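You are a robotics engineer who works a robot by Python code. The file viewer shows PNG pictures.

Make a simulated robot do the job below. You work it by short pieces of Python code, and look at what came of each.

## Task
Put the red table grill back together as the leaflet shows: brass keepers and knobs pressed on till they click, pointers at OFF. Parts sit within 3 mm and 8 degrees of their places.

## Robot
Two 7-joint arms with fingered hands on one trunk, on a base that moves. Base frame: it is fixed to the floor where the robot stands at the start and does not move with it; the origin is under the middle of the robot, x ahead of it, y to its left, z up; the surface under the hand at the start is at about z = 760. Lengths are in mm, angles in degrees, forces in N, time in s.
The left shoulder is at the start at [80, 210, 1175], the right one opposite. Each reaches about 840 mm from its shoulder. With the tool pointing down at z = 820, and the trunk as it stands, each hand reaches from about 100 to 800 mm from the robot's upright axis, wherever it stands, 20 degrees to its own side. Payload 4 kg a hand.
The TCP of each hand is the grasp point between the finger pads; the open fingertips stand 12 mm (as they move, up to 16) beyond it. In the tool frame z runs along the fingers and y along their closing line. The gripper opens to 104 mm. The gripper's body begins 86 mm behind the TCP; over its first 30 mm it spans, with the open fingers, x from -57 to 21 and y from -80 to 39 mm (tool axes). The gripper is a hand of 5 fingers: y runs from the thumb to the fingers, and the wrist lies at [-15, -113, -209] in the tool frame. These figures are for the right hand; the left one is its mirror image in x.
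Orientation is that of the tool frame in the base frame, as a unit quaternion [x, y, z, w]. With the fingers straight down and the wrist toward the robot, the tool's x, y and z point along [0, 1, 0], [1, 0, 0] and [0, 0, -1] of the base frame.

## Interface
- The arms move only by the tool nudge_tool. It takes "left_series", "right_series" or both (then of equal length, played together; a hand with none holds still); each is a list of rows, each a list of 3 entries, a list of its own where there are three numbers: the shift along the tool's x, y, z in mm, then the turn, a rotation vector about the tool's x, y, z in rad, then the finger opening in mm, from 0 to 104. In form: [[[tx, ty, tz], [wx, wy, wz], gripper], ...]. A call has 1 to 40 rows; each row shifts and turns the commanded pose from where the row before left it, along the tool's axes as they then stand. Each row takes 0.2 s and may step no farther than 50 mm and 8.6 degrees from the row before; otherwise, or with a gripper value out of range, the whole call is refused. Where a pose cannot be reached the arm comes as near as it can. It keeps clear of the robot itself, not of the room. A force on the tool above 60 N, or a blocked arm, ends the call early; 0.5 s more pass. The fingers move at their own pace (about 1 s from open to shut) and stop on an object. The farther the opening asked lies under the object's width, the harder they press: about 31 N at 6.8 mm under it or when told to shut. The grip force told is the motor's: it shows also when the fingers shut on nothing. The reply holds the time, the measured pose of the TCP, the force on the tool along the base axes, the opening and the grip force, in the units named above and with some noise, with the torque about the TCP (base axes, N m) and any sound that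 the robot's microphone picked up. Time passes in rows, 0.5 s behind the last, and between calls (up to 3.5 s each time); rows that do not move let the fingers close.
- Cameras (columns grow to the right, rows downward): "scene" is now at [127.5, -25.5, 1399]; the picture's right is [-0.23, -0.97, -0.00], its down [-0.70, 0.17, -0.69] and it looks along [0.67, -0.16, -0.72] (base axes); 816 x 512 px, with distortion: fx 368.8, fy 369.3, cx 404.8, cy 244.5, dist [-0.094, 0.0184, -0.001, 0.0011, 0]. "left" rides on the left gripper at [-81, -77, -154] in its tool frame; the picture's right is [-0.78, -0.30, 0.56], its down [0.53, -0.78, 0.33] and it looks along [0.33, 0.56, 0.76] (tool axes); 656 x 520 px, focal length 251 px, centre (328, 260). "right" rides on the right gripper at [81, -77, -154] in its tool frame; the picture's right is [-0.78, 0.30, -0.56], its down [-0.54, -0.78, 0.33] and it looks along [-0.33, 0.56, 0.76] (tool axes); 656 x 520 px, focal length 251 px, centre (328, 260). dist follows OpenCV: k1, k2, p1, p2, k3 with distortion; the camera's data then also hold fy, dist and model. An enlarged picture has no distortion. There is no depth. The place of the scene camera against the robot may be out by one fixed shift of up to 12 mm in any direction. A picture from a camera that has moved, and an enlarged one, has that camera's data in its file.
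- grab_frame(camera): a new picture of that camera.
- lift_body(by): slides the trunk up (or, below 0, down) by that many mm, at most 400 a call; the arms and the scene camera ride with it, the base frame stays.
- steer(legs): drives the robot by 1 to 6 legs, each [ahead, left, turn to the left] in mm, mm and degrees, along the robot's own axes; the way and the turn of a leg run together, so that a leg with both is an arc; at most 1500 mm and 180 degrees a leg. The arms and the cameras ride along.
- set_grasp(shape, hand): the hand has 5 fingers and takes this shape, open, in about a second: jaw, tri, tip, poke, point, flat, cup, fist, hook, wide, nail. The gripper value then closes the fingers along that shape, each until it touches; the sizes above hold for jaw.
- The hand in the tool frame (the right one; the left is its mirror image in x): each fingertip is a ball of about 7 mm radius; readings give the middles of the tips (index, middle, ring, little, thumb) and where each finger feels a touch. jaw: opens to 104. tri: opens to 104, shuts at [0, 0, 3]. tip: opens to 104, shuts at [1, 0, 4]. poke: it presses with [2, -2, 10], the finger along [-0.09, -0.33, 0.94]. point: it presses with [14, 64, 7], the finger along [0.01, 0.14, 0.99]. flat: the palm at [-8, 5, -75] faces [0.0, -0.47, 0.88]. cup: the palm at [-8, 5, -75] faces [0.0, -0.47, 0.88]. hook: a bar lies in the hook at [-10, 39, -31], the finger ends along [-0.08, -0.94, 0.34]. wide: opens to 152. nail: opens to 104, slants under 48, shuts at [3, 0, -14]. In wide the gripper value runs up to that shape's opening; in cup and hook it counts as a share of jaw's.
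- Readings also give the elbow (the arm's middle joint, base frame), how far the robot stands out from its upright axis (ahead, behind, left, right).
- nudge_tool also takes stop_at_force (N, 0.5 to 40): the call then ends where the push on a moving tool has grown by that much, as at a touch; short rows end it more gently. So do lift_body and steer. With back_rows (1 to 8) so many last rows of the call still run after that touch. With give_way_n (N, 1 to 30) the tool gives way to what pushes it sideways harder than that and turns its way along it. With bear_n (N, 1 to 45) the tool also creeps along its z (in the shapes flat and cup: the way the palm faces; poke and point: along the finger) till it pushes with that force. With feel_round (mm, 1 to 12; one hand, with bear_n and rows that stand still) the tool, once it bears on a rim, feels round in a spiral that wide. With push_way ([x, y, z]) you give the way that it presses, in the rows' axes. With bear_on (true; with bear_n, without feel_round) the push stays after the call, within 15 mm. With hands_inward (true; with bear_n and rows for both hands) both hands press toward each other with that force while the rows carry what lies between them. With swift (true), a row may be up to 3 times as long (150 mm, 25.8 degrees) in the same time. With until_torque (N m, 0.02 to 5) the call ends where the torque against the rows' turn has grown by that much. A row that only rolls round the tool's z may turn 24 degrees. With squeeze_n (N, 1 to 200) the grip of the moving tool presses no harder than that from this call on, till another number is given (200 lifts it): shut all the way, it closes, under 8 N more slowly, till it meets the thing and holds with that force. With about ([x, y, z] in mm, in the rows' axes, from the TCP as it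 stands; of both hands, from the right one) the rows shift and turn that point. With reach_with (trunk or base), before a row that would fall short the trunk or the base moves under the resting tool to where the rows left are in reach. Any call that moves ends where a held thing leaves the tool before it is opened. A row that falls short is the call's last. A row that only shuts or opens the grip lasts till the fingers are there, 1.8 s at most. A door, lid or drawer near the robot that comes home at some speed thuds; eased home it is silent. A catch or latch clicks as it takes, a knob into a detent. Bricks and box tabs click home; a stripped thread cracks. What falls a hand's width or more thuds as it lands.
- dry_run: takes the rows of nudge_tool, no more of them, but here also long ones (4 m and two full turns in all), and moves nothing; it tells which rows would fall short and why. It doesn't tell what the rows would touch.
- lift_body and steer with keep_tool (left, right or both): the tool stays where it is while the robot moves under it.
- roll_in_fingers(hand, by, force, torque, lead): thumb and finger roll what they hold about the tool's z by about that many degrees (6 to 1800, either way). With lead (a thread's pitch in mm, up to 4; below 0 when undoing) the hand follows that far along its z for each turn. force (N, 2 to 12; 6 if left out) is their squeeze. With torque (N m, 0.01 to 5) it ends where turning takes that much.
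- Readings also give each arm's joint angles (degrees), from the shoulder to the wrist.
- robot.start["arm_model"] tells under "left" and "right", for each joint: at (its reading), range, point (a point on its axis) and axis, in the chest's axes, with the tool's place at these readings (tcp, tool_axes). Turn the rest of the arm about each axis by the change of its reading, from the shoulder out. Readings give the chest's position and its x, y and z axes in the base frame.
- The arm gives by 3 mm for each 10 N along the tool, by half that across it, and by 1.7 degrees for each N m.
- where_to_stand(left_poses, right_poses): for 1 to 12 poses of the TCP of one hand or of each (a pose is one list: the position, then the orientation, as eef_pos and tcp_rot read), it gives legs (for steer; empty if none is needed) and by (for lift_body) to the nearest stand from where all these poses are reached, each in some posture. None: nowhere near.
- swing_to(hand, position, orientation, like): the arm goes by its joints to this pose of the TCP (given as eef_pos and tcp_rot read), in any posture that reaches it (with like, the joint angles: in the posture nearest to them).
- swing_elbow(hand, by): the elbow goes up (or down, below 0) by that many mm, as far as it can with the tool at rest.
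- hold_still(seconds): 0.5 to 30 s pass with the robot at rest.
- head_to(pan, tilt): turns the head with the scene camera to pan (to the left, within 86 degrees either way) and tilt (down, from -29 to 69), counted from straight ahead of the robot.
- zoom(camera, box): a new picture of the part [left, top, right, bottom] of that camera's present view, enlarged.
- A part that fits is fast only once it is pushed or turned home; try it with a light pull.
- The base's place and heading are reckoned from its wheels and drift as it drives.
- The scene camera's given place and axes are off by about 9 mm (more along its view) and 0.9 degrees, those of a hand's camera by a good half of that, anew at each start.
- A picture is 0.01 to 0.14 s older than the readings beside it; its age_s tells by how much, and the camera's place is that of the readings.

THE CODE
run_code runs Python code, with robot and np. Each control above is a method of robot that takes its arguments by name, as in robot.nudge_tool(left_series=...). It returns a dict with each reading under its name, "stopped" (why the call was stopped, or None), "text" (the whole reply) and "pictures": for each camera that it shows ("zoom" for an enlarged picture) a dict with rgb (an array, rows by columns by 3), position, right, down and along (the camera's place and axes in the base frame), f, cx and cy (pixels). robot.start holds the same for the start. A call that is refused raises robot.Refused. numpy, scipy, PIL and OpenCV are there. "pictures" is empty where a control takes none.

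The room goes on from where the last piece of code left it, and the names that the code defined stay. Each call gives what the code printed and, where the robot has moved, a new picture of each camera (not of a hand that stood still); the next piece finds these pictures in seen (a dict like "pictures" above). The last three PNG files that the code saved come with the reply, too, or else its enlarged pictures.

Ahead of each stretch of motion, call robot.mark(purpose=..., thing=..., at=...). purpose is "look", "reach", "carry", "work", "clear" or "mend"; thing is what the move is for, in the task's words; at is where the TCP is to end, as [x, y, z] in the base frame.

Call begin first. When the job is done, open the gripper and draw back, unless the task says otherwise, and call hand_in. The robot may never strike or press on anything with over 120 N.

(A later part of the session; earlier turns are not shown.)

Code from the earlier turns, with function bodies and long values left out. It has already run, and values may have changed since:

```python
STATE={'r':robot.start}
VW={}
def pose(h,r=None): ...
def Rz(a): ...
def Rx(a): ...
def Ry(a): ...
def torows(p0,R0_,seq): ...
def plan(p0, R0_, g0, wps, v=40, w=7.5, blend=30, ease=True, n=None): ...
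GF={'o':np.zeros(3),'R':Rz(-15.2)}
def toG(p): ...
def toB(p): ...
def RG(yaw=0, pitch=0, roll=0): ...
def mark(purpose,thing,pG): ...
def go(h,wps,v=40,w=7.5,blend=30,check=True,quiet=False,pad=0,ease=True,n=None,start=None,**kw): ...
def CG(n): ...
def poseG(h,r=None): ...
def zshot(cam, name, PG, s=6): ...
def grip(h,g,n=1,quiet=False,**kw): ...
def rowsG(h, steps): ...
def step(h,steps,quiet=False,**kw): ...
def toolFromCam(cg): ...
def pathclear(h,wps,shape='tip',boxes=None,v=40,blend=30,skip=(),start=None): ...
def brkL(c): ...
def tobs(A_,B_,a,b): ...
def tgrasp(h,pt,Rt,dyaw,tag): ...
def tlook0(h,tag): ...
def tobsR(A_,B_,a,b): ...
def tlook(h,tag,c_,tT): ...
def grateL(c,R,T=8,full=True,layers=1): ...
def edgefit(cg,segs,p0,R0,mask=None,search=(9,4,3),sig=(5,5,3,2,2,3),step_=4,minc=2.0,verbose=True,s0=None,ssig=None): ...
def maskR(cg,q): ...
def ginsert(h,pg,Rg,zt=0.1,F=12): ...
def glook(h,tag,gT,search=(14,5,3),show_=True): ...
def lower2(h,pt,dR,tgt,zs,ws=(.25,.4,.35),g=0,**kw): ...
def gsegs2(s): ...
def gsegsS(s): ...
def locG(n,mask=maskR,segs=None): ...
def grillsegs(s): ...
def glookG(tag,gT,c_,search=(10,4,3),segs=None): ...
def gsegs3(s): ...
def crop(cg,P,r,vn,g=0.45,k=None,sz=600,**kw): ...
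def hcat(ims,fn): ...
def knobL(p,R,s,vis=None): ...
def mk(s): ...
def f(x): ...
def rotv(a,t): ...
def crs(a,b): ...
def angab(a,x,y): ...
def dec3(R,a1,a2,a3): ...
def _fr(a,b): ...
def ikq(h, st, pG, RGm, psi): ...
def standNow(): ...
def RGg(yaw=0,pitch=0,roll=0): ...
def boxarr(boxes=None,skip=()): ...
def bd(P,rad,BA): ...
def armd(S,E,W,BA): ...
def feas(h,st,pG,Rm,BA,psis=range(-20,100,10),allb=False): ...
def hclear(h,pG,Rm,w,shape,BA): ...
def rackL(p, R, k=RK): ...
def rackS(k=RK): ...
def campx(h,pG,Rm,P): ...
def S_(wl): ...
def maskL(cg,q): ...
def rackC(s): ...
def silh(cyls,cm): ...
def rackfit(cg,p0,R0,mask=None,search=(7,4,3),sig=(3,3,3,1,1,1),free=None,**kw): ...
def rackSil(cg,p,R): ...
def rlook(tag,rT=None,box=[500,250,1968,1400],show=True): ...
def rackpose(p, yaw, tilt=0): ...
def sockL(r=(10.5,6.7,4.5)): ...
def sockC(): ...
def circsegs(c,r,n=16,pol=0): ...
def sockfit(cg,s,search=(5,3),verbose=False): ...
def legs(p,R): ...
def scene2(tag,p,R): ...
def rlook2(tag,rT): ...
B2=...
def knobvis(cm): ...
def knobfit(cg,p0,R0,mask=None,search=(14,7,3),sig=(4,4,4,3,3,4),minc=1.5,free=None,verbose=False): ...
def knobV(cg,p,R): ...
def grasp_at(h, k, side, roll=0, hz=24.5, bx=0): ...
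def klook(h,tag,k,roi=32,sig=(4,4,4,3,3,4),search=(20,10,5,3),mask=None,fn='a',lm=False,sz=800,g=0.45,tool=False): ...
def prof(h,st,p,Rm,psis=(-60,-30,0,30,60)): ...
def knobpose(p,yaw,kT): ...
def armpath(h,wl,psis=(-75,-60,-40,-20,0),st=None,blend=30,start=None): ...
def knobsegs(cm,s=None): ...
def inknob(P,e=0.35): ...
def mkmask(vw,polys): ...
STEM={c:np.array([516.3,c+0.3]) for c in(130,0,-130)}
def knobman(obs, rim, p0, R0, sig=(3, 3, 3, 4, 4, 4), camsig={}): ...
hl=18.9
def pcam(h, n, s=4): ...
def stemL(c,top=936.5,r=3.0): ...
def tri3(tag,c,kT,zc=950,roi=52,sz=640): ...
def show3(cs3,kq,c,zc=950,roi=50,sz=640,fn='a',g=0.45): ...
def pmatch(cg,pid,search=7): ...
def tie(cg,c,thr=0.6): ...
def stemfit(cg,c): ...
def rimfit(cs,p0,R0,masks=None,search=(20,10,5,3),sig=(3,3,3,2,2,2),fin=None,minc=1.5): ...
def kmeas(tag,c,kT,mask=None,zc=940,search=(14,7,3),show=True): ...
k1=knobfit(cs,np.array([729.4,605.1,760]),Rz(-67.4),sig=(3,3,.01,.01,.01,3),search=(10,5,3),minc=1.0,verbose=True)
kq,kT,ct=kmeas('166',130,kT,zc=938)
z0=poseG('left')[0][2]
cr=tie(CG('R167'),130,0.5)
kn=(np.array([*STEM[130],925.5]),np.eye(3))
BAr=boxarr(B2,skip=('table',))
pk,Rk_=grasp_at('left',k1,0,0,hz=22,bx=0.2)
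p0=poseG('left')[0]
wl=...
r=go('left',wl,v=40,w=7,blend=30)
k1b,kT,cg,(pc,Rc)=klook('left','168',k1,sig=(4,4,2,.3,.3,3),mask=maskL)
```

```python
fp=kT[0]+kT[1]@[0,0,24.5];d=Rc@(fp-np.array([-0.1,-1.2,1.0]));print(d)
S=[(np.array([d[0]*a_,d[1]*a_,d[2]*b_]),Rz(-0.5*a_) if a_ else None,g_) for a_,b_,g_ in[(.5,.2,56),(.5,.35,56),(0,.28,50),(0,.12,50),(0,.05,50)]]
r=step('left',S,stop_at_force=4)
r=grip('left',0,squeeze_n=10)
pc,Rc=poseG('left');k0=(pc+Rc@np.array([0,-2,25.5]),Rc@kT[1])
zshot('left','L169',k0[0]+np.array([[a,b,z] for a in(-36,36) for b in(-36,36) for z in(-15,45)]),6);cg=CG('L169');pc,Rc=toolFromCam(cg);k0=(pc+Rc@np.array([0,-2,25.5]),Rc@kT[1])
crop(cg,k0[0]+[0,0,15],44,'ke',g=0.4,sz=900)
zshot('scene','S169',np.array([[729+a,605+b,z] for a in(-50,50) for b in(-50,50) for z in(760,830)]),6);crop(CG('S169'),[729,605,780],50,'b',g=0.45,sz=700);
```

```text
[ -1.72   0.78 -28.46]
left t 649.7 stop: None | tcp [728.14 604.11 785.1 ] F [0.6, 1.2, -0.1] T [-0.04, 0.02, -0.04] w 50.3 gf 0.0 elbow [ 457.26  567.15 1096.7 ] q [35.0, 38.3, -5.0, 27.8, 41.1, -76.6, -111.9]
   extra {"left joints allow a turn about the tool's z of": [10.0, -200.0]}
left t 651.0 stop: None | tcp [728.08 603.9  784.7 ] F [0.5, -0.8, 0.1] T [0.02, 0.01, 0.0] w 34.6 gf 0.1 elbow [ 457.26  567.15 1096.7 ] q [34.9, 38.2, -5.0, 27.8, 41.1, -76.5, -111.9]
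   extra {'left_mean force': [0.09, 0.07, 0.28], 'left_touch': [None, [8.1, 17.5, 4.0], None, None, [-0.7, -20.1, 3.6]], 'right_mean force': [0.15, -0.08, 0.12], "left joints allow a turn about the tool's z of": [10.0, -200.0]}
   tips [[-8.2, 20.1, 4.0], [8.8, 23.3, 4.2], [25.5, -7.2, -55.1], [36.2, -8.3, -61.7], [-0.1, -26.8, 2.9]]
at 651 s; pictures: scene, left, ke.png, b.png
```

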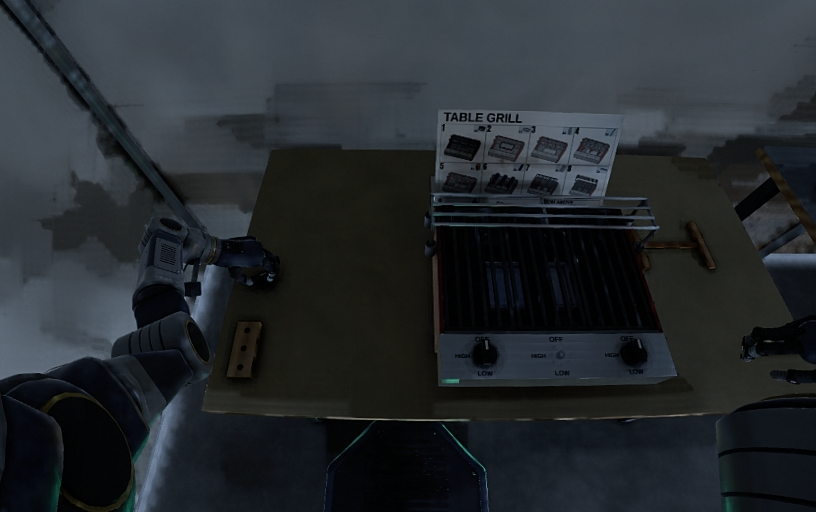

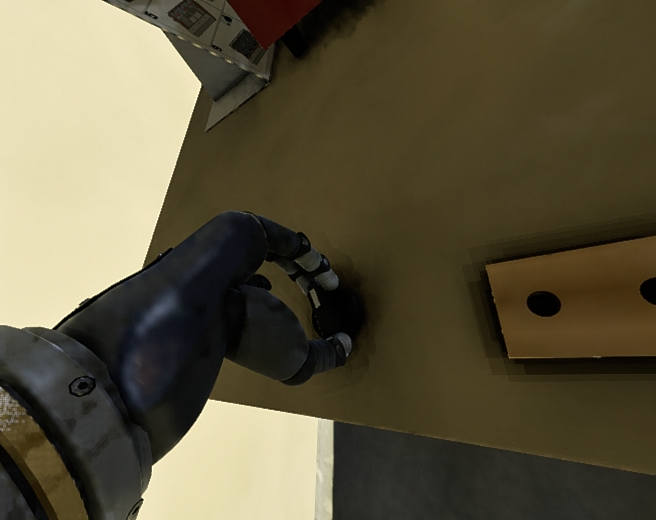

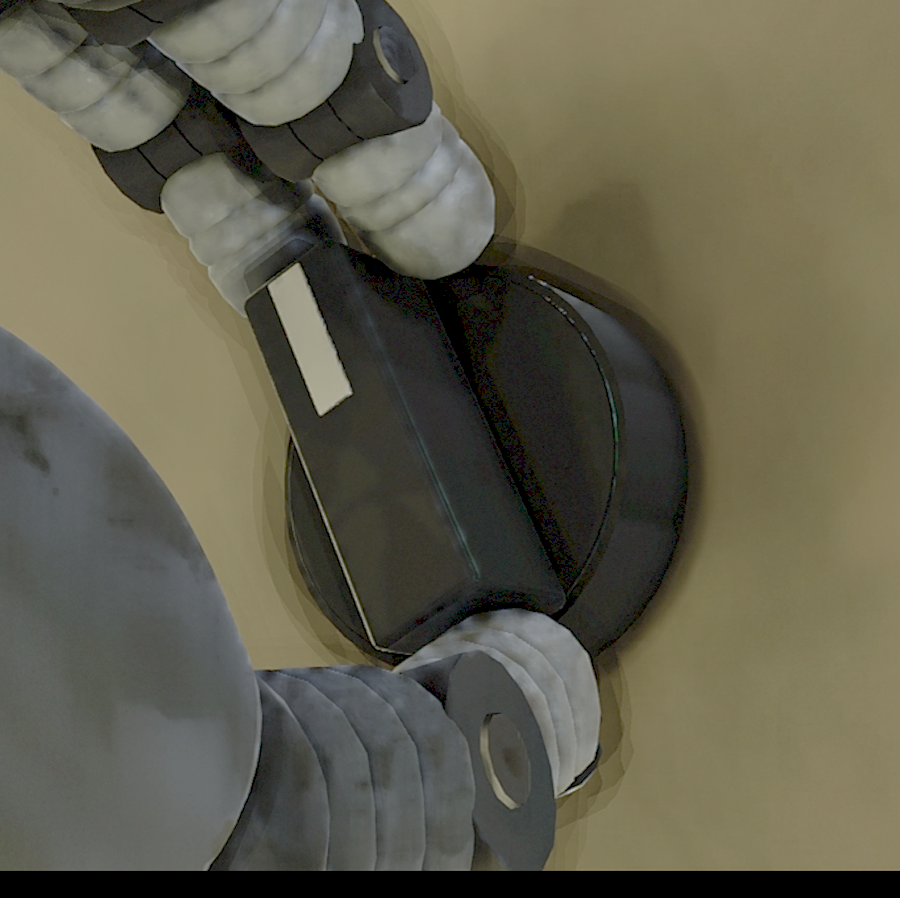

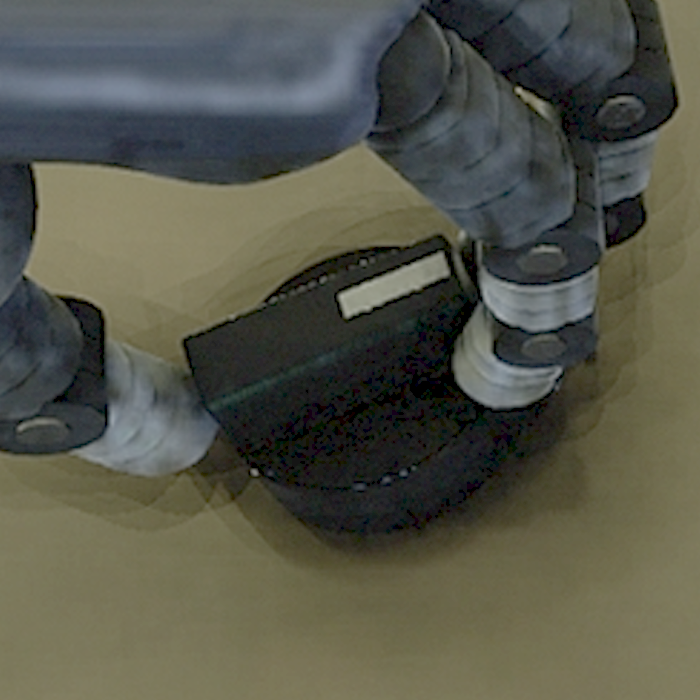

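```python
r=grip('left',0,n=3)
zshot('left','L170',k0[0]+np.array([[a,b,z] for a in(-36,36) for b in(-36,36) for z in(-15,45)]),6);cg=CG('L170');pc,Rc=toolFromCam(cg);k0=(pc+Rc@np.array([0,-2,25.5]),Rc@kT[1])
crop(cg,k0[0]+[0,0,15],44,'ke',g=0.4,sz=900)
zshot('scene','S170',np.array([[729+a,605+b,z] for a in(-50,50) for b in(-50,50) for z in(760,830)]),6);crop(CG('S170'),[729,605,780],50,'b',g=0.45,sz=700);
```

```text
left t 652.1 stop: None | tcp [728.23 603.72 785.3 ] F [0.0, -0.1, 0.6] T [0.01, 0.02, -0.01] w 25.8 gf 5.9 elbow [ 457.26  567.15 1096.7 ] q [34.9, 38.3, -5.0, 27.9, 41.2, -76.5, -111.9]
   extra {'left_mean force': [0.01, -0.14, 0.44], 'left_touch': [[-5.5, 6.7, 9.7], None, None, None, [-0.4, -21.0, 2.6]], 'right_mean force': [0.17, 0.07, -0.2], "left joints allow a turn about the tool's z of": [10.0, -200.0]}
   tips [[-9.8, 5.0, 5.3], [8.4, 24.3, 4.3], [25.5, -7.2, -55.1], [38.1, -7.7, -60.8], [0.5, -28.7, 3.1]]
at 652 s; pictures: scene, left, ke.png, b.png
```

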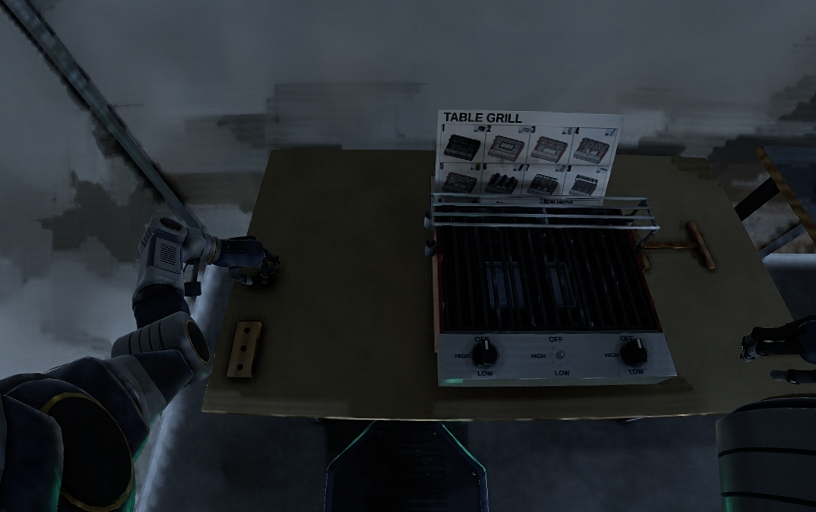

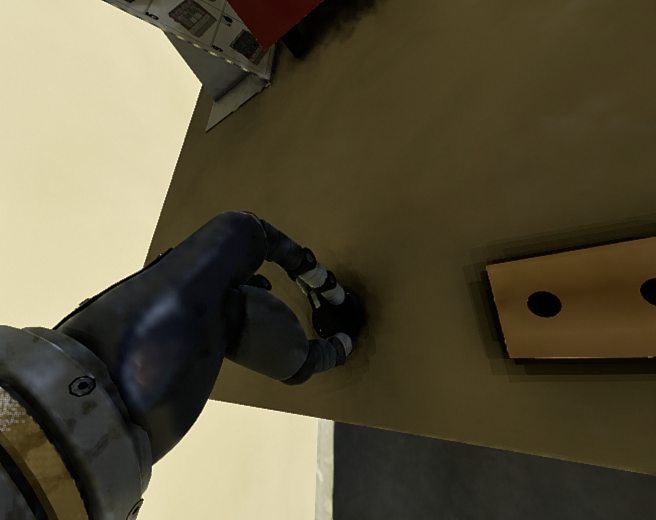

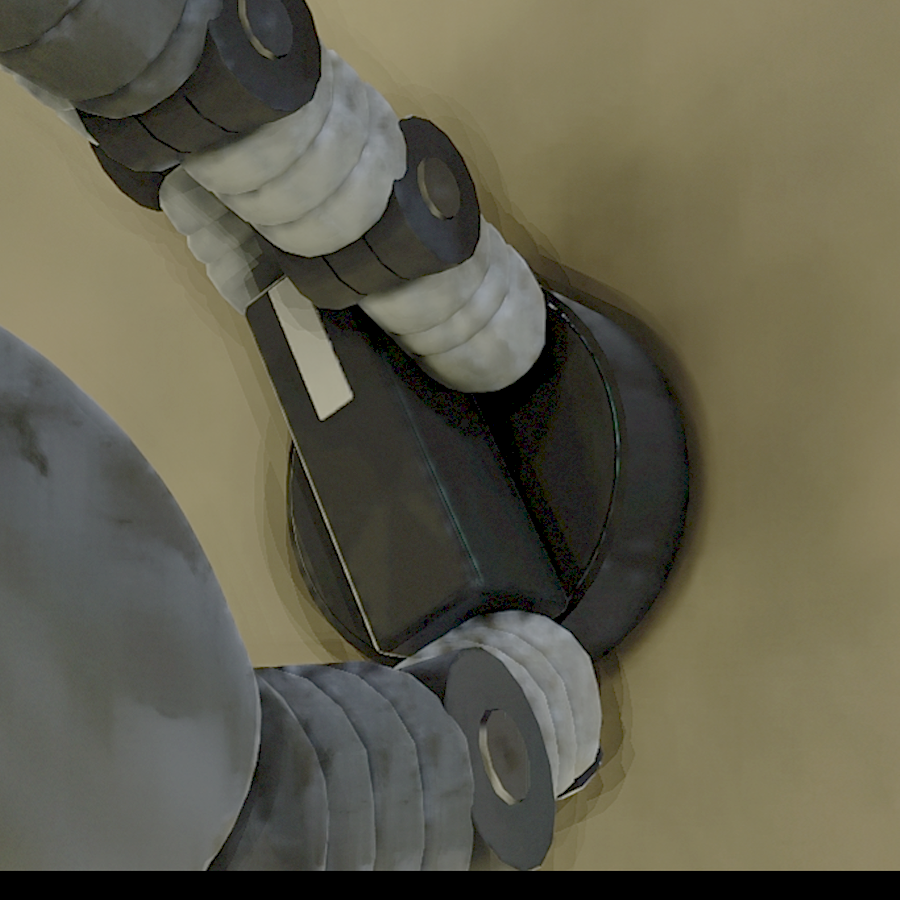

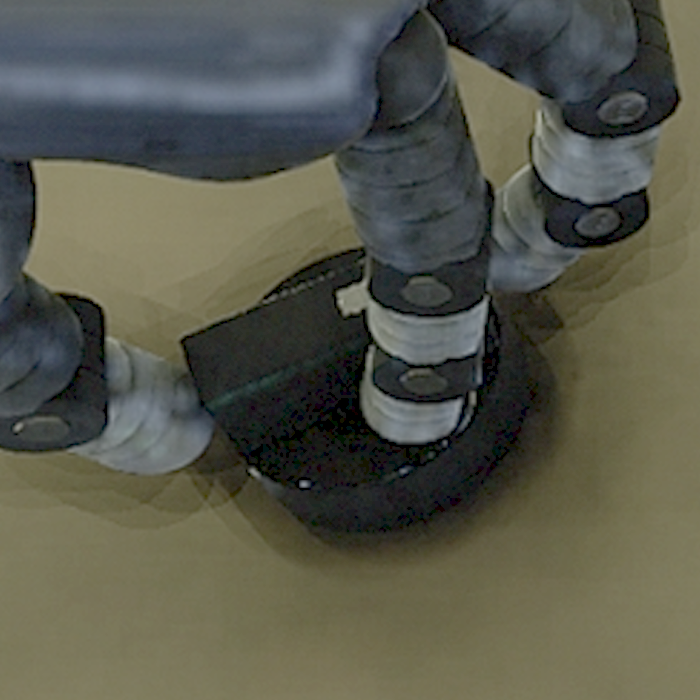

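```python
mark('mend','knob',[728,604,774])
r=grip('left',58)
pc,Rc=poseG('left')
k1c,kT,cg,(pc,Rc)=klook('left','171',(k1b[0]+[0.5,2,0],Rz(-60)),sig=(4,4,1.5,.3,.3,6),search=(24,12,6,3),mask=maskL)
zshot('scene','S171',np.array([[729+a,605+b,z] for a in(-50,50) for b in(-50,50) for z in(760,830)]),6);cs=CG('S171')
ks=knobfit(cs,k1c[0]*[1,1,0]+[0,0,760],k1c[1],sig=(3,3,.01,.01,.01,3),search=(10,5,3),minc=1.0,verbose=True)
crop(cs,[729,605,780],50,'b',g=0.45,sz=600,L=knobV(cs,*ks));print(pc,poseG('left')[0],kT[0])
```

```text
left t 653.1 stop: None | tcp [728.08 603.9  784.8 ] F [0.3, -0.9, 0.5] T [-0.02, 0.0, 0.0] w 57.5 gf 0.0 elbow [ 457.26  567.15 1096.7 ] q [34.9, 38.3, -5.0, 27.8, 41.1, -76.5, -111.9]
   extra {'left_mean force': [0.01, 0.15, 0.37], 'right_mean force': [0.16, -0.05, 0.18], "left joints allow a turn about the tool's z of": [10.0, -200.0]}
   tips [[-8.5, 37.6, 4.0], [8.9, 36.1, 5.0], [25.5, -7.2, -55.1], [36.0, -8.2, -61.9], [0.0, -37.6, 3.9]]
knob [727.25 607.55 760.96] [-61.76   2.43  -3.74] []
knob in tool: fin point [ 2.36 -3.11 -1.07] x [0.1  0.99 0.04] z [ 0.06  0.04 -1.  ]
knob [726.96 607.67 760.  ] [-53.51   2.43  -3.74] []
[728.18 603.62 784.32] [728.08 603.9  784.8 ] [ 0.78 -4.   23.36]
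at 653 s; pictures: scene, left, a.png, b.png
```

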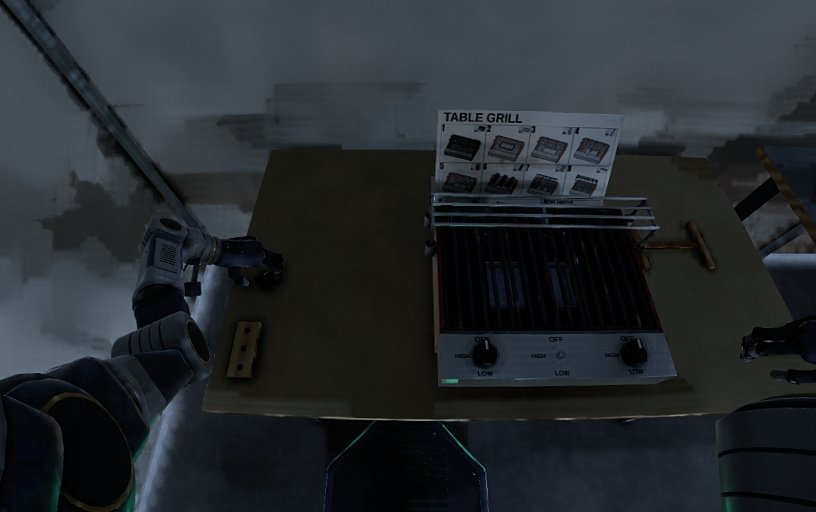

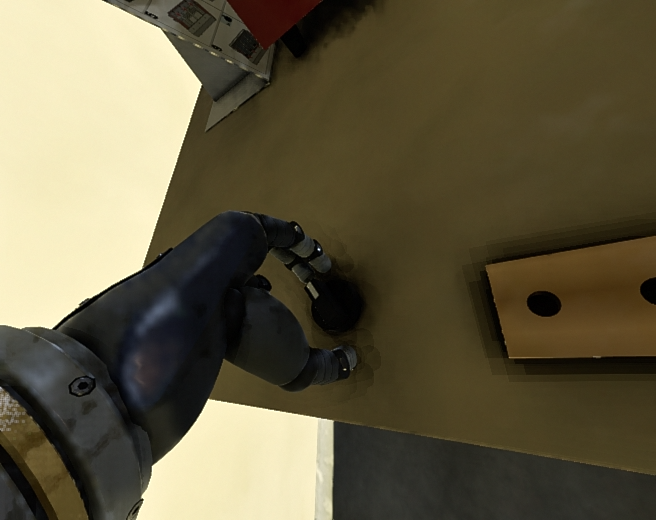

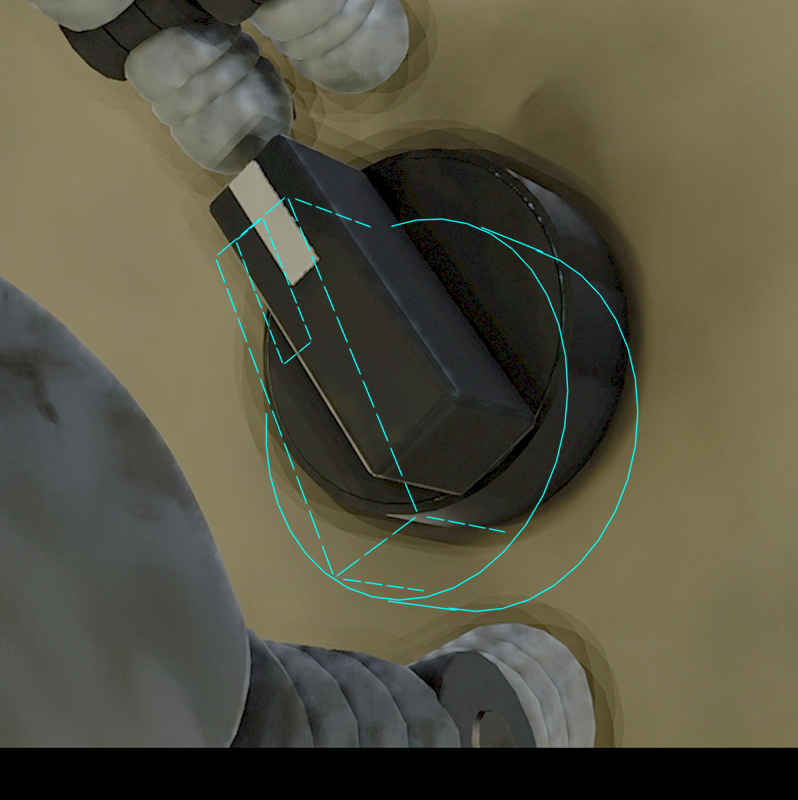

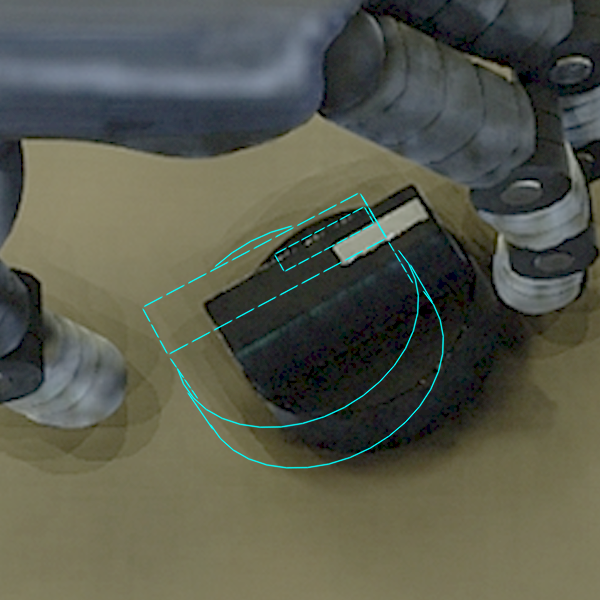

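```python
va=VW['a']
ob=[(va,[hl,5.5,30],(209,208)),(va,[hl,-5.5,30],(279,134)),(va,[-hl,-5.5,30],(458,394)),(va,[-hl,5.5,30],(374,475)),(va,[-hl,-5.5,14],(535,422)),(va,[-hl,5.5,14],(462,495)),(va,[18.4,2.05,30.5],(229,187)),(va,[18.4,-2.05,30.5],(253,160)),(va,[2.7,-2.05,30.5],(319,259)),(va,[2.7,2.05,30.5],(293,286))]
p,R=knobman(ob,[(va,0,(628,330)),(va,0,(570,475))],np.array([731.,600,760]),Rz(-52),sig=(5,5,1.5,.3,.3,8))
k1c=knobfit(cg,p,R,search=(6,4,3),sig=(2,2,1.5,.2,.2,2),verbose=True);kT=(Rc.T@(k1c[0]-pc),Rc.T@k1c[1]);print(kT[0])
ks=knobfit(cs,k1c[0]*[1,1,0]+[0,0,760],Rz(-52),sig=(3,3,.01,.01,.01,3),search=(10,5,3),minc=1.0,verbose=True)
hcat([crop(cg,k1c[0]+[0,0,15],42,None,g=0.45,sz=600,L=knobV(cg,*k1c))['img'],crop(cs,[729,605,780],50,None,g=0.45,sz=600,L=knobV(cs,*ks))['img']],'a')
d=Rc@(kT[0]-np.array([0,-1.0,13.3]));print(d)
S=[(np.array([d[0]*a_,d[1]*a_,d[2]*b_]),None,g_) for a_,b_,g_ in[(.5,.1,58),(.5,.25,56),(0,.3,52),(0,.2,52),(0,.15,52)]]
print(robot.dry_run(left_series=rowsG('left',S))['text'].split('\n')[0])
```

```text
knobman [730.73 598.35 757.39] [-52.34   0.09   0.07] sd [0.36 0.24 0.57 0.31 0.27 0.32] max 2.7
knob [729.78 598.57 758.85] [-52.83  -0.93  -0.1 ] []
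[-0.36  5.26 25.48]
knob [730.35 598.45 760.  ] [-51.74   0.     0.  ] []
[  2.04  -5.94 -12.17]
every row is in reach
at 653 s; pictures: scene, a.png
```

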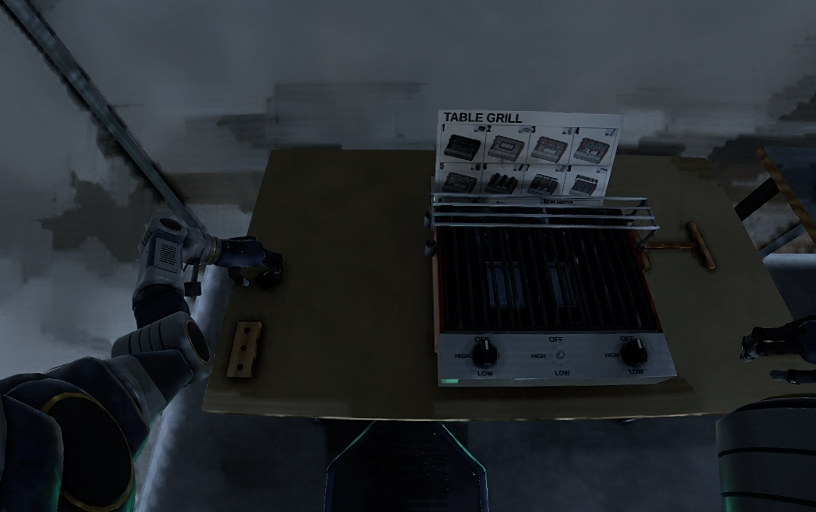

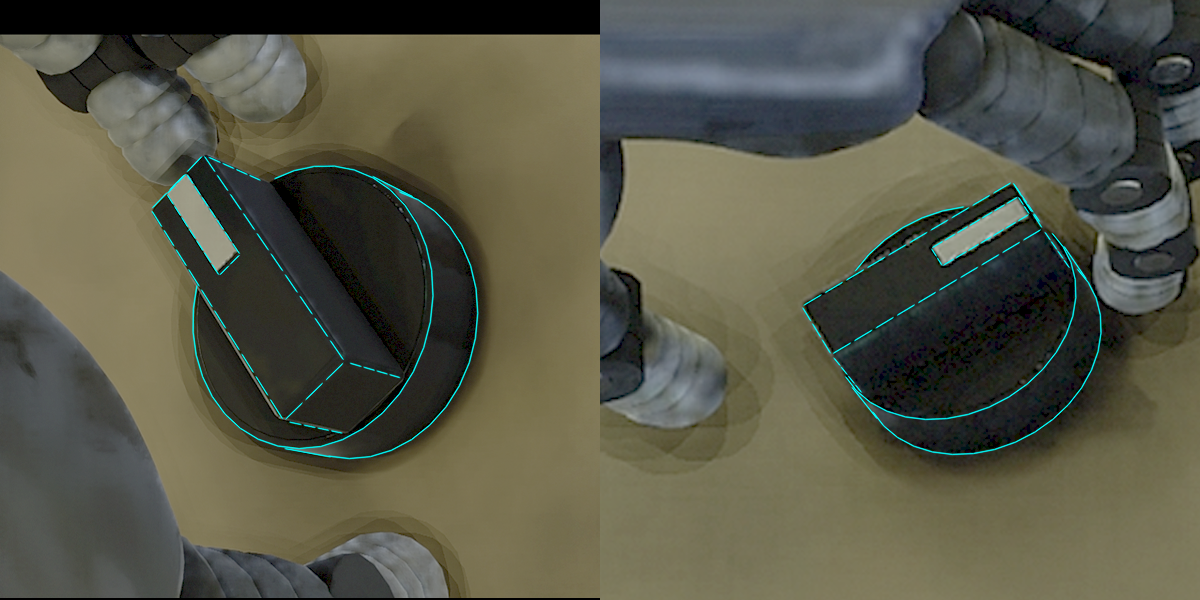

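```python
d[2]=-11.8
S=[(np.array([d[0]*a_,d[1]*a_,d[2]*b_]),None,g_) for a_,b_,g_ in[(.5,.1,58),(.5,.25,56),(0,.3,52),(0,.2,52),(0,.15,52)]]
r=step('left',S,stop_at_force=3)
r=grip('left',0,n=3,squeeze_n=12)
pc,Rc=poseG('left');k0=(pc+Rc@np.array([0,-2,13.3]),Rc@kT[1])
zshot('left','L172',k0[0]+np.array([[a,b,z] for a in(-36,36) for b in(-36,36) for z in(-15,45)]),6);cg=CG('L172');pc,Rc=toolFromCam(cg);k0=(pc+Rc@np.array([0,-2,13.3]),Rc@kT[1])
crop(cg,k0[0]+[0,0,15],44,'ke',g=0.4,sz=900)
zshot('scene','S172',np.array([[729+a,600+b,z] for a in(-50,50) for b in(-50,50) for z in(760,830)]),6);crop(CG('S172'),[729,600,775],50,'b',g=0.45,sz=700);
```

```text
left t 654.4 stop: None | tcp [730.52 596.97 773.5 ] F [0.2, 0.6, 0.7] T [-0.03, -0.03, -0.05] w 51.6 gf 0.0 elbow [ 462.44  566.09 1101.3 ] q [33.9, 39.2, -4.7, 23.9, 41.7, -73.9, -113.3]
   extra {"left joints allow a turn about the tool's z of": [10.0, -200.0]}
left t 656.1 stop: None | tcp [730.6 597.5 773.2] F [-0.2, 0.6, 0.0] T [0.0, 0.0, -0.01] w 32.6 gf 12.0 elbow [ 465.25  565.92 1102.8 ] q [33.9, 39.2, -4.7, 23.7, 41.7, -73.7, -113.5]
   extra {'left_mean force': [-0.13, -0.13, 0.15], 'left_touch': [[-6.3, 17.5, 4.8], [8.6, 17.7, 2.8], None, None, [1.0, -19.0, 3.2]], 'right_mean force': [-0.16, -0.03, 0.07], "left joints allow a turn about the tool's z of": [10.0, -200.0]}
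   tips [[-8.5, 21.7, 3.9], [8.7, 23.0, 3.0], [24.3, -7.2, -61.4], [35.6, -8.6, -67.5], [-0.2, -23.7, 2.9]]
at 656 s; pictures: scene, left, ke.png, b.png
```

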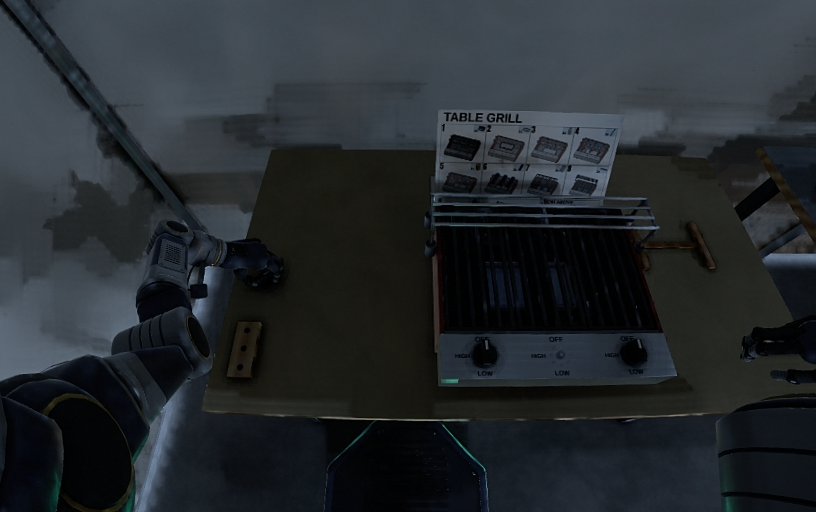

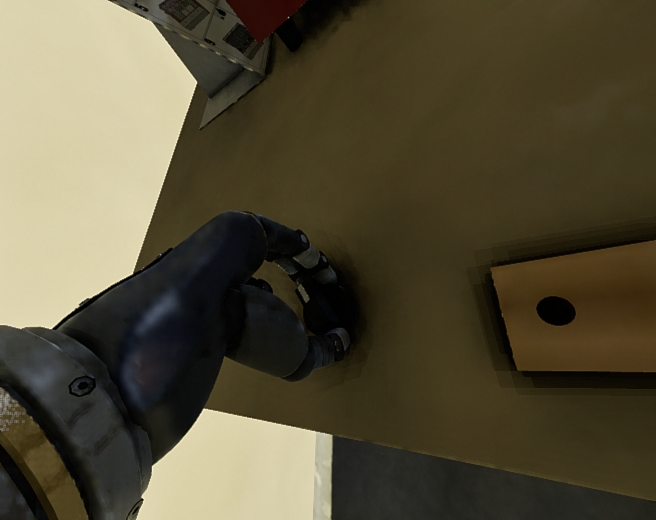

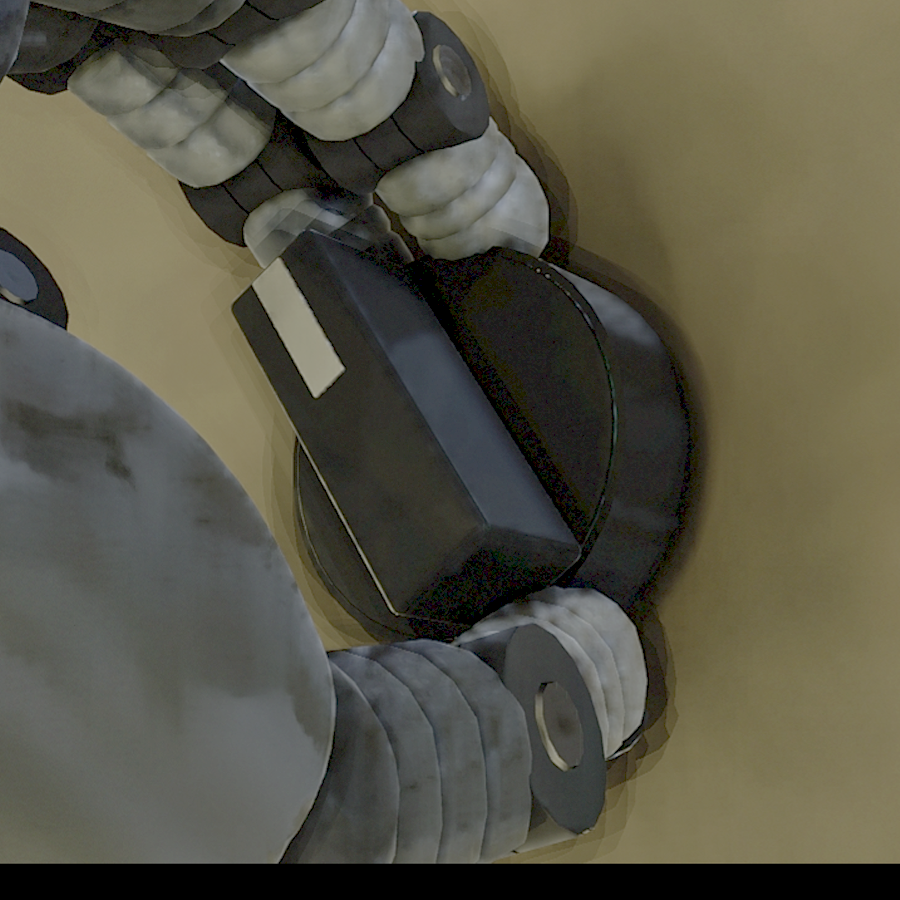

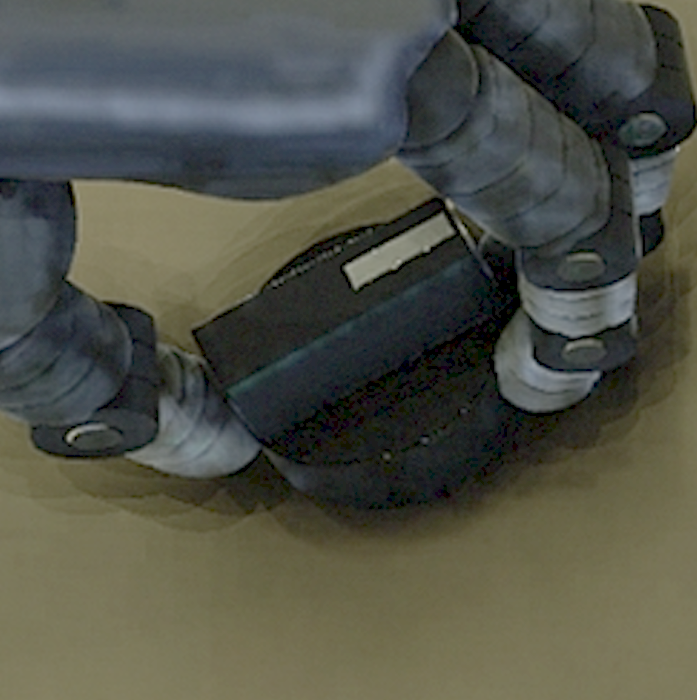

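```python
ke=VW['ke']
maskE=mkmask(ke,[[(0,220),(70,300),(200,430),(330,640),(450,630),(500,595),(560,577),(620,590),(660,680),(650,760),(610,840),(520,900),(0,900)],[(0,0),(440,0),(500,110),(560,200),(555,265),(500,255),(420,270),(310,222),(262,272),(235,245),(170,185),(0,90)]])
ob=[(ke,[hl,5.5,30],(231,308)),(ke,[hl,-5.5,30],(306,230)),(ke,[-hl,-5.5,30],(486,527)),(ke,[-hl,5.5,30],(398,615)),(ke,[-hl,-5.5,14],(582,553)),(ke,[18.4,2.05,30.5],(252,285)),(ke,[18.4,-2.05,30.5],(279,258)),(ke,[2.7,-2.05,30.5],(344,369)),(ke,[2.7,2.05,30.5],(315,398))]
p,R=knobman(ob,[(ke,0,(692,460)),(ke,0,(665,565)),(ke,0,(665,345))],k0[0],Rz(-52),sig=(3,3,1,.5,.5,8));kT=(Rc.T@(p-pc),Rc.T@R);print(kT[0])
mark('carry','knob',[516,0,939])
r=step('left',[([0,0,3],None,0),([0,0,8],None,0),([0,0,9],None,0),([0,0,5],None,0)])
pc,Rc=poseG('left')
k1d,kT,cg,(pc,Rc)=klook('left','173',(pc+Rc@kT[0],Rc@kT[1]),sig=(2,2,1,2,2,3),search=(16,8,4,3),mask=maskE);print(kT[0])
```

```text
knobman [732.08 598.5  758.91] [-53.31   0.85  -0.49] sd [0.3  0.25 0.46 0.41 0.41 0.29] max 2.0
[ 0.61 -0.45 13.63]
left t 657.3 stop: None | tcp [729.2  599.54 798.  ] F [0.9, 0.8, -0.3] T [0.0, -0.01, 0.03] w 32.9 gf 11.8 elbow [ 452.23  561.87 1092.4 ] q [34.5, 36.5, -5.1, 33.4, 40.7, -78.9, -108.9]
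   extra {'left_touch': [[-6.3, 16.6, 4.3], [8.5, 18.2, 3.1], None, None, [1.1, -19.1, 2.7]], "left joints allow a turn about the tool's z of": [20.0, -210.0]}
knob [730.52 598.37 785.21] [-54.25   0.95  -1.2 ] []
knob in tool: fin point [  0.78  -0.16 -11.3 ] x [0.22 0.97 0.02] z [ 0.02  0.01 -1.  ]
[ 0.23 -0.43 13.19]
at 657 s; pictures: scene, left, a.png
```

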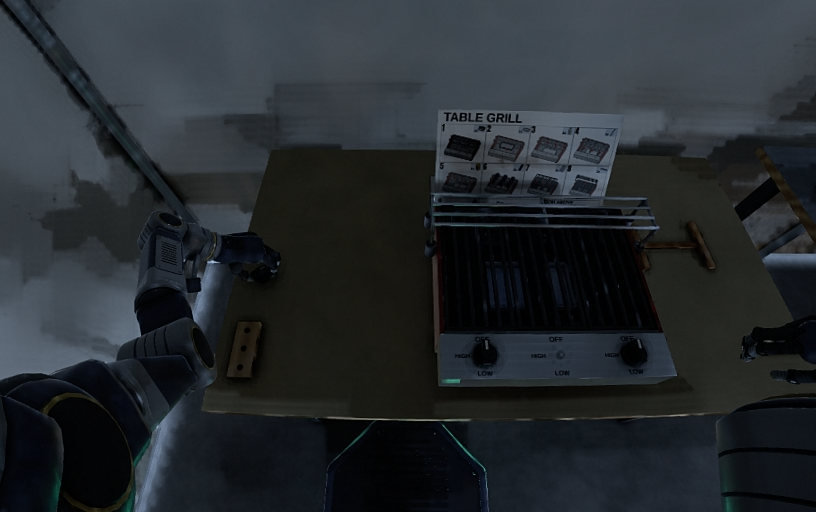

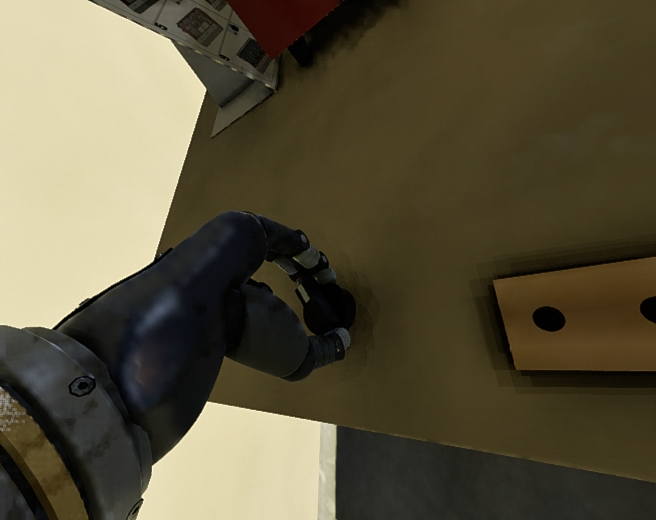

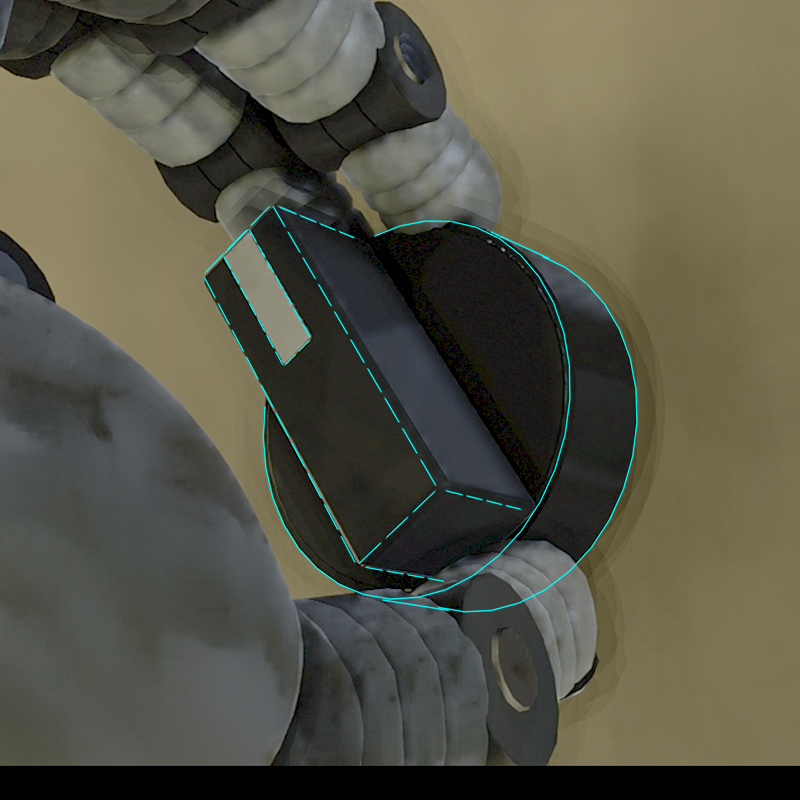

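```python
import inspect
print(kT)
print(poseG('left'))
wl=[(*knobpose(p_,yw,kT),0) for p_,yw in [((660,450,880),-42),((575,280,975),-22),((525,90,975),-5),((516.3,0.15,950),0)]]
for w in wl: print(np.round(w[0],1), np.round(w[1],3).tolist())
print(pathclear('left',wl,'tri',boxes=B2,skip=('table','knob1')))
```

```text
(array([ 0.23, -0.43, 13.19]), array([[ 0.22,  0.97,  0.02],
       [ 0.97, -0.22,  0.01],
       [ 0.02,  0.02, -1.  ]]))
(array([729.2 , 599.54, 798.  ]), array([[ 0.92,  0.39, -0.  ],
       [ 0.39, -0.92, -0.  ],
       [-0.  ,  0.  , -1.  ]]))
[659.7 449.5 893.2] [[0.927, 0.375, 0.025], [0.376, -0.927, -0.002], [0.022, 0.011, -1.0]]
[574.9 279.4 988.2] [[0.742, 0.67, 0.024], [0.67, -0.742, 0.007], [0.022, 0.011, -1.0]]
[525.1  89.4 988.2] [[0.514, 0.858, 0.021], [0.858, -0.514, 0.013], [0.022, 0.011, -1.0]]
[516.5  -0.4 963.2] [[0.437, 0.899, 0.02], [0.899, -0.438, 0.015], [0.022, 0.011, -1.0]]
((16.2, 'stem0', [0.0, -11.0, 3.0]), [516.0, -0.0, 963.0])
at 657 s; pictures: none, as the robot has not moved
```

```python
print(B2)
p,R=pose('left')
W=[(toB(a[0]),a[1],0) for a in wl]
seq=plan(p,R,0,W,34,6.5,30,True,None);rows=torows(p,R,seq)
print(len(rows))
print(robot.dry_run(left_series=rows)['text'])
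for pp,RR,g in seq:
    pg=toG(pp);Rg=GF['R'].T@RR
    print(pg.round(0),(pg+Rg@kT[0]).round(0))
```

```text
{'back': ([828.5, -203, 760], [842, 203, 914]), 'back2': ([834, -203, 760], [842, 203, 926]), 'wallR': ([553, -202.5, 760], [842, -195, 926]), 'wallL': ([553, 195, 760], [842, 202.5, 926]), 'ledge': ([788, -195, 760], [829, 195, 840.5]), 'fledge': ([560, -195, 760], [610, 195, 840.5]), 'front': ([478, -203, 760], [567, 203, 926]), 'table': ([425, -680, 720], [1173, 680, 760]), 'stem130': ([513, 127, 925], [519, 133, 937]), 'stem0': ([513, -3, 925], [519, 3, 937]), 'stem-130': ([513, -133, 925], [519, -127, 937]), 'sock738_1': ([727, 203, 890], [749, 224, 925.5]), 'sock808_1': ([797, 203, 890], [819, 224, 925.5]), 'sock738_-1': ([727, -224, 890], [749, -203, 925.5]), 'sock808_-1': ([797, -224, 890], [819, -203, 925.5]), 'leaf00': ([np.float64(865.6499999999999), -224, np.int64(760)], [np.float64(876.6499999999999), 200, np.int64(770)]), 'leaf01': ([np.float64(871.4999999999999), -224, np.int64(770)], [np.float64(882.4999999999999), 200, np.int64(780)]), 'leaf02': ([np.float64(877.3499999999999), -224, np.int64(780)], [np.float64(888.3499999999999), 200, np.int64(790)]), 'leaf03': ([np.float64(883.1999999999999), -224, np.int64(790)], [np.float64(894.1999999999999), 200, np.int64(800)]), 'leaf04': ([np.float64(889.05), -224, np.int64(800)], [np.float64(900.05), 200, np.int64(810)]), 'leaf05': ([np.float64(894.8999999999999), -224, np.int64(810)], [np.float64(905.8999999999999), 200, np.int64(820)]), 'leaf06': ([np.float64(900.7499999999999), -224, np.int64(820)], [np.float64(911.7499999999999), 200, np.int64(830)]), 'leaf07': ([np.float64(906.5999999999999), -224, np.int64(830)], [np.float64(917.5999999999999), 200, np.int64(840)]), 'leaf08': ([np.float64(912.4499999999999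), -224, np.int64(840)], [np.float64(923.4499999999999), 200, np.int64(850)]), 'leaf09': ([np.float64(918.3), -224, np.int64(850)], [np.float64(929.3), 200, np.int64(860)]), 'leaf10': ([np.float64(924.1499999999999), -224, np.int64(860)], [np.float64(935.1499999999999), 200, np.int64(870)]), 'leaf11': ([np.float64(929.9999999999999), -224, np.int64(870)], [np.float64(940.9999999999999), 200, np.int64(880)]), 'leaf12': ([np.float64(935.8499999999999), -224, np.int64(880)], [np.float64(946.8499999999999), 200, np.int64(890)]), 'leaf13': ([np.float64(941.6999999999999), -224, np.int64(890)], [np.float64(952.6999999999999), 200, np.int64(900)]), 'leaf14': ([np.float64(947.55), -224, np.int64(900)], [np.float64(958.55), 200, np.int64(910)]), 'leaf15': ([np.float64(953.3999999999999), -224, np.int64(910)], [np.float64(964.3999999999999), 200, np.int64(920)]), 'leaf16': ([np.float64(959.2499999999999), -224, np.int64(920)], [np.float64(970.2499999999999), 200, np.int64(930)]), 'leaf17': ([np.float64(965.0999999999999), -224, np.int64(930)], [np.float64(976.0999999999999), 200, np.int64(940)]), 'leaf18': ([np.float64(970.9499999999999), -224, np.int64(940)], [np.float64(981.9499999999999), 200, np.int64(950)]), 'leaf19': ([np.float64(976.8), -224, np.int64(950)], [np.float64(987.8), 200, np.int64(960)]), 'leaf20': ([np.float64(982.6499999999999), -224, np.int64(960)], [np.float64(993.6499999999999), 200, np.int64(970)]), 'leaf21': ([np.float64(988.4999999999999), -224, np.int64(970)], [np.float64(999.4999999999999), 200, np.int64(980)]), 'leaf22': ([np.float64(994.3499999999999), -224, np.int64(980)], [np.float64(1005.3499999999999), 200, np.int64(990)]), 'leaf23': ([np.float64(1000.1999999999999), -224, np.int64(990)], [np.float64(1011.1999999999999), 200, np.int64(1000)]), 'leaf24':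 ([np.float64(1006.05), -224, np.int64(1000)], [np.float64(1017.05), 200, np.int64(1010)]), 'leaf25': ([np.float64(1011.8999999999999), -224, np.int64(1010)], [np.float64(1022.8999999999999), 200, np.int64(1020)]), 'leaf26': ([np.float64(1017.7499999999999), -224, np.int64(1020)], [np.float64(1028.75), 200, 1027]), 'leafbase': ([868, -227, 760], [1064, 200, 764]), 'grates': ([770, -530, 760], [915, -330, 771]), 'g130': ([562, 68, 911], [834, 193, 920.5]), 'g0': ([562, -63, 911], [834, 63, 921]), 'g-130': ([562, -194, 911], [836, -66, 921.5]), 'rackin': ([734, -218, 985], [813, 218, 995.5]), 'racklg1': ([734, 210, 925], [813, 218, 995]), 'racklg-1': ([734, -218, 925], [813, -210, 995]), 'knob1': ([709, 585, 760], [750, 625, 791]), 'block': ([498, 563, 760], [630, 622, 800]), 'kn-130': ([496, -150, 925], [537, -109, 956]), 'kn130': ([496, 110, 925], [537, 151, 956])}
23
every row is in reach
left fingertips at the last pose, as now bent (base frame): [[509.0, -247.0, 960.0], [518.0, -231.0, 961.0], [499.0, -205.0, 1030.0], [504.0, -195.0, 1035.0], [472.0, -220.0, 960.0]]
[725. 591. 804.] [725. 591. 791.]
[716. 571. 816.] [716. 572. 803.]
[704. 546. 832.] [704. 546. 819.]
[692. 520. 849.] [692. 520. 835.]
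[680. 494. 865.] [681. 495. 852.]
[668. 468. 881.] [669. 469. 868.]
[656. 442. 897.] [656. 443. 884.]
[643. 416. 912.] [643. 417. 899.]
[630. 390. 926.] [630. 391. 913.]
[617. 364. 941.] [617. 365. 928.]
[604. 338. 956.] [604. 338. 942.]
[591. 312. 970.] [591. 312. 957.]
[579. 285. 983.] [579. 285. 969.]
[569. 255. 988.] [569. 256. 975.]
[560. 223. 988.] [560. 224. 975.]
[552. 192. 988.] [552. 192. 975.]
[544. 160. 988.] [544. 161. 975.]
[535. 129. 988.] [535. 129. 975.]
[528.  97. 987.] [528.  98. 974.]
[523.  65. 981.] [523.  66. 968.]
[520.  34. 973.] [520.  35. 960.]
[518.  11. 966.] [517.  11. 953.]
[516.  -0. 963.] [516.   0. 950.]
at 657 s; pictures: scene
```

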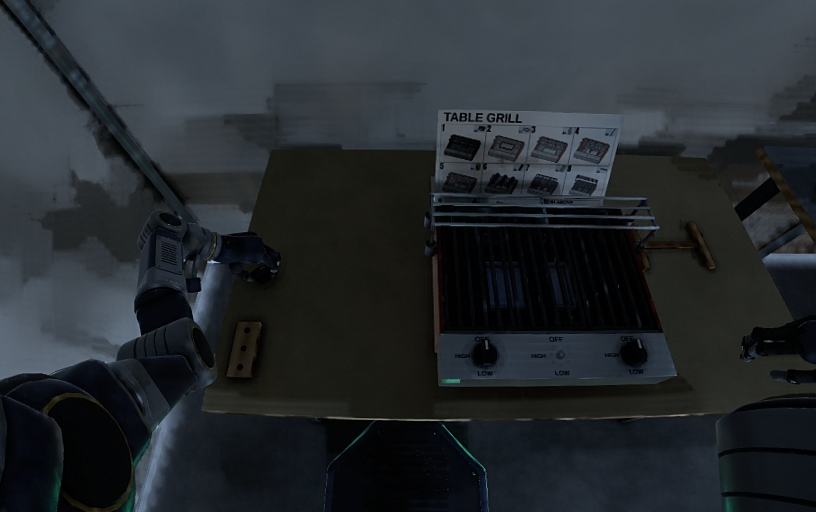

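```python
mark('carry','knob',(516.5,-0.4,938.5))
r=go('left',wl,v=34,w=6.5,blend=30)
kq,kT,ct=kmeas('174',0,kT,mask=maskE,zc=950,search=(20,10,5,3))
print(kq)
```

```text
left t 662.4 stop: None | tcp [515.85  -2.19 964.5 ] F [0.7, 0.1, 0.0] T [0.01, -0.01, -0.01] w 31.3 gf 12.0 elbow [ 452.16  327.04 1117.8 ] q [-50.5, 42.1, -50.5, 69.3, -6.3, -93.4, 80.2]
   extra {'left_touch': [[-6.3, 15.1, 4.2], [7.7, 18.9, 3.5], None, None, [-1.2, -19.2, 3.2]], "left joints allow a turn about the tool's z of": [160.0, -70.0]}
by left arm [515.87  -1.47 951.36] [-0.11 -0.05 -0.31]
   left [('pn6', 0.53, [-0.72, 0.44])]
   right [('pn1', 0.92, [0.34, -1.26]), ('pn4', 0.49, [0.53, -1.49]), ('pn6', 0.66, [0.82, -1.1])]
   scene [('pn1', 0.27, [0.07, 0.58]), ('pn4', 0.87, [0.05, 0.27]), ('pn6', 0.47, [3.62, 0.66])]
rim [36 54 37] med mm 0.07 [516.41   2.82 951.34] [-0.1   0.26  4.06] sd [0.11 0.08 0.09 0.4  0.43 0.01]
off stem [0.11 2.67] bottom over panel 25.84 in tool [ 4.53 -0.88 13.28]
(array([516.41,   2.82, 951.34]), array([[ 1.  ,  0.  ,  0.  ],
       [-0.  ,  1.  , -0.07],
       [-0.  ,  0.07,  1.  ]]))
at 662 s; pictures: scene, left, a.png
```

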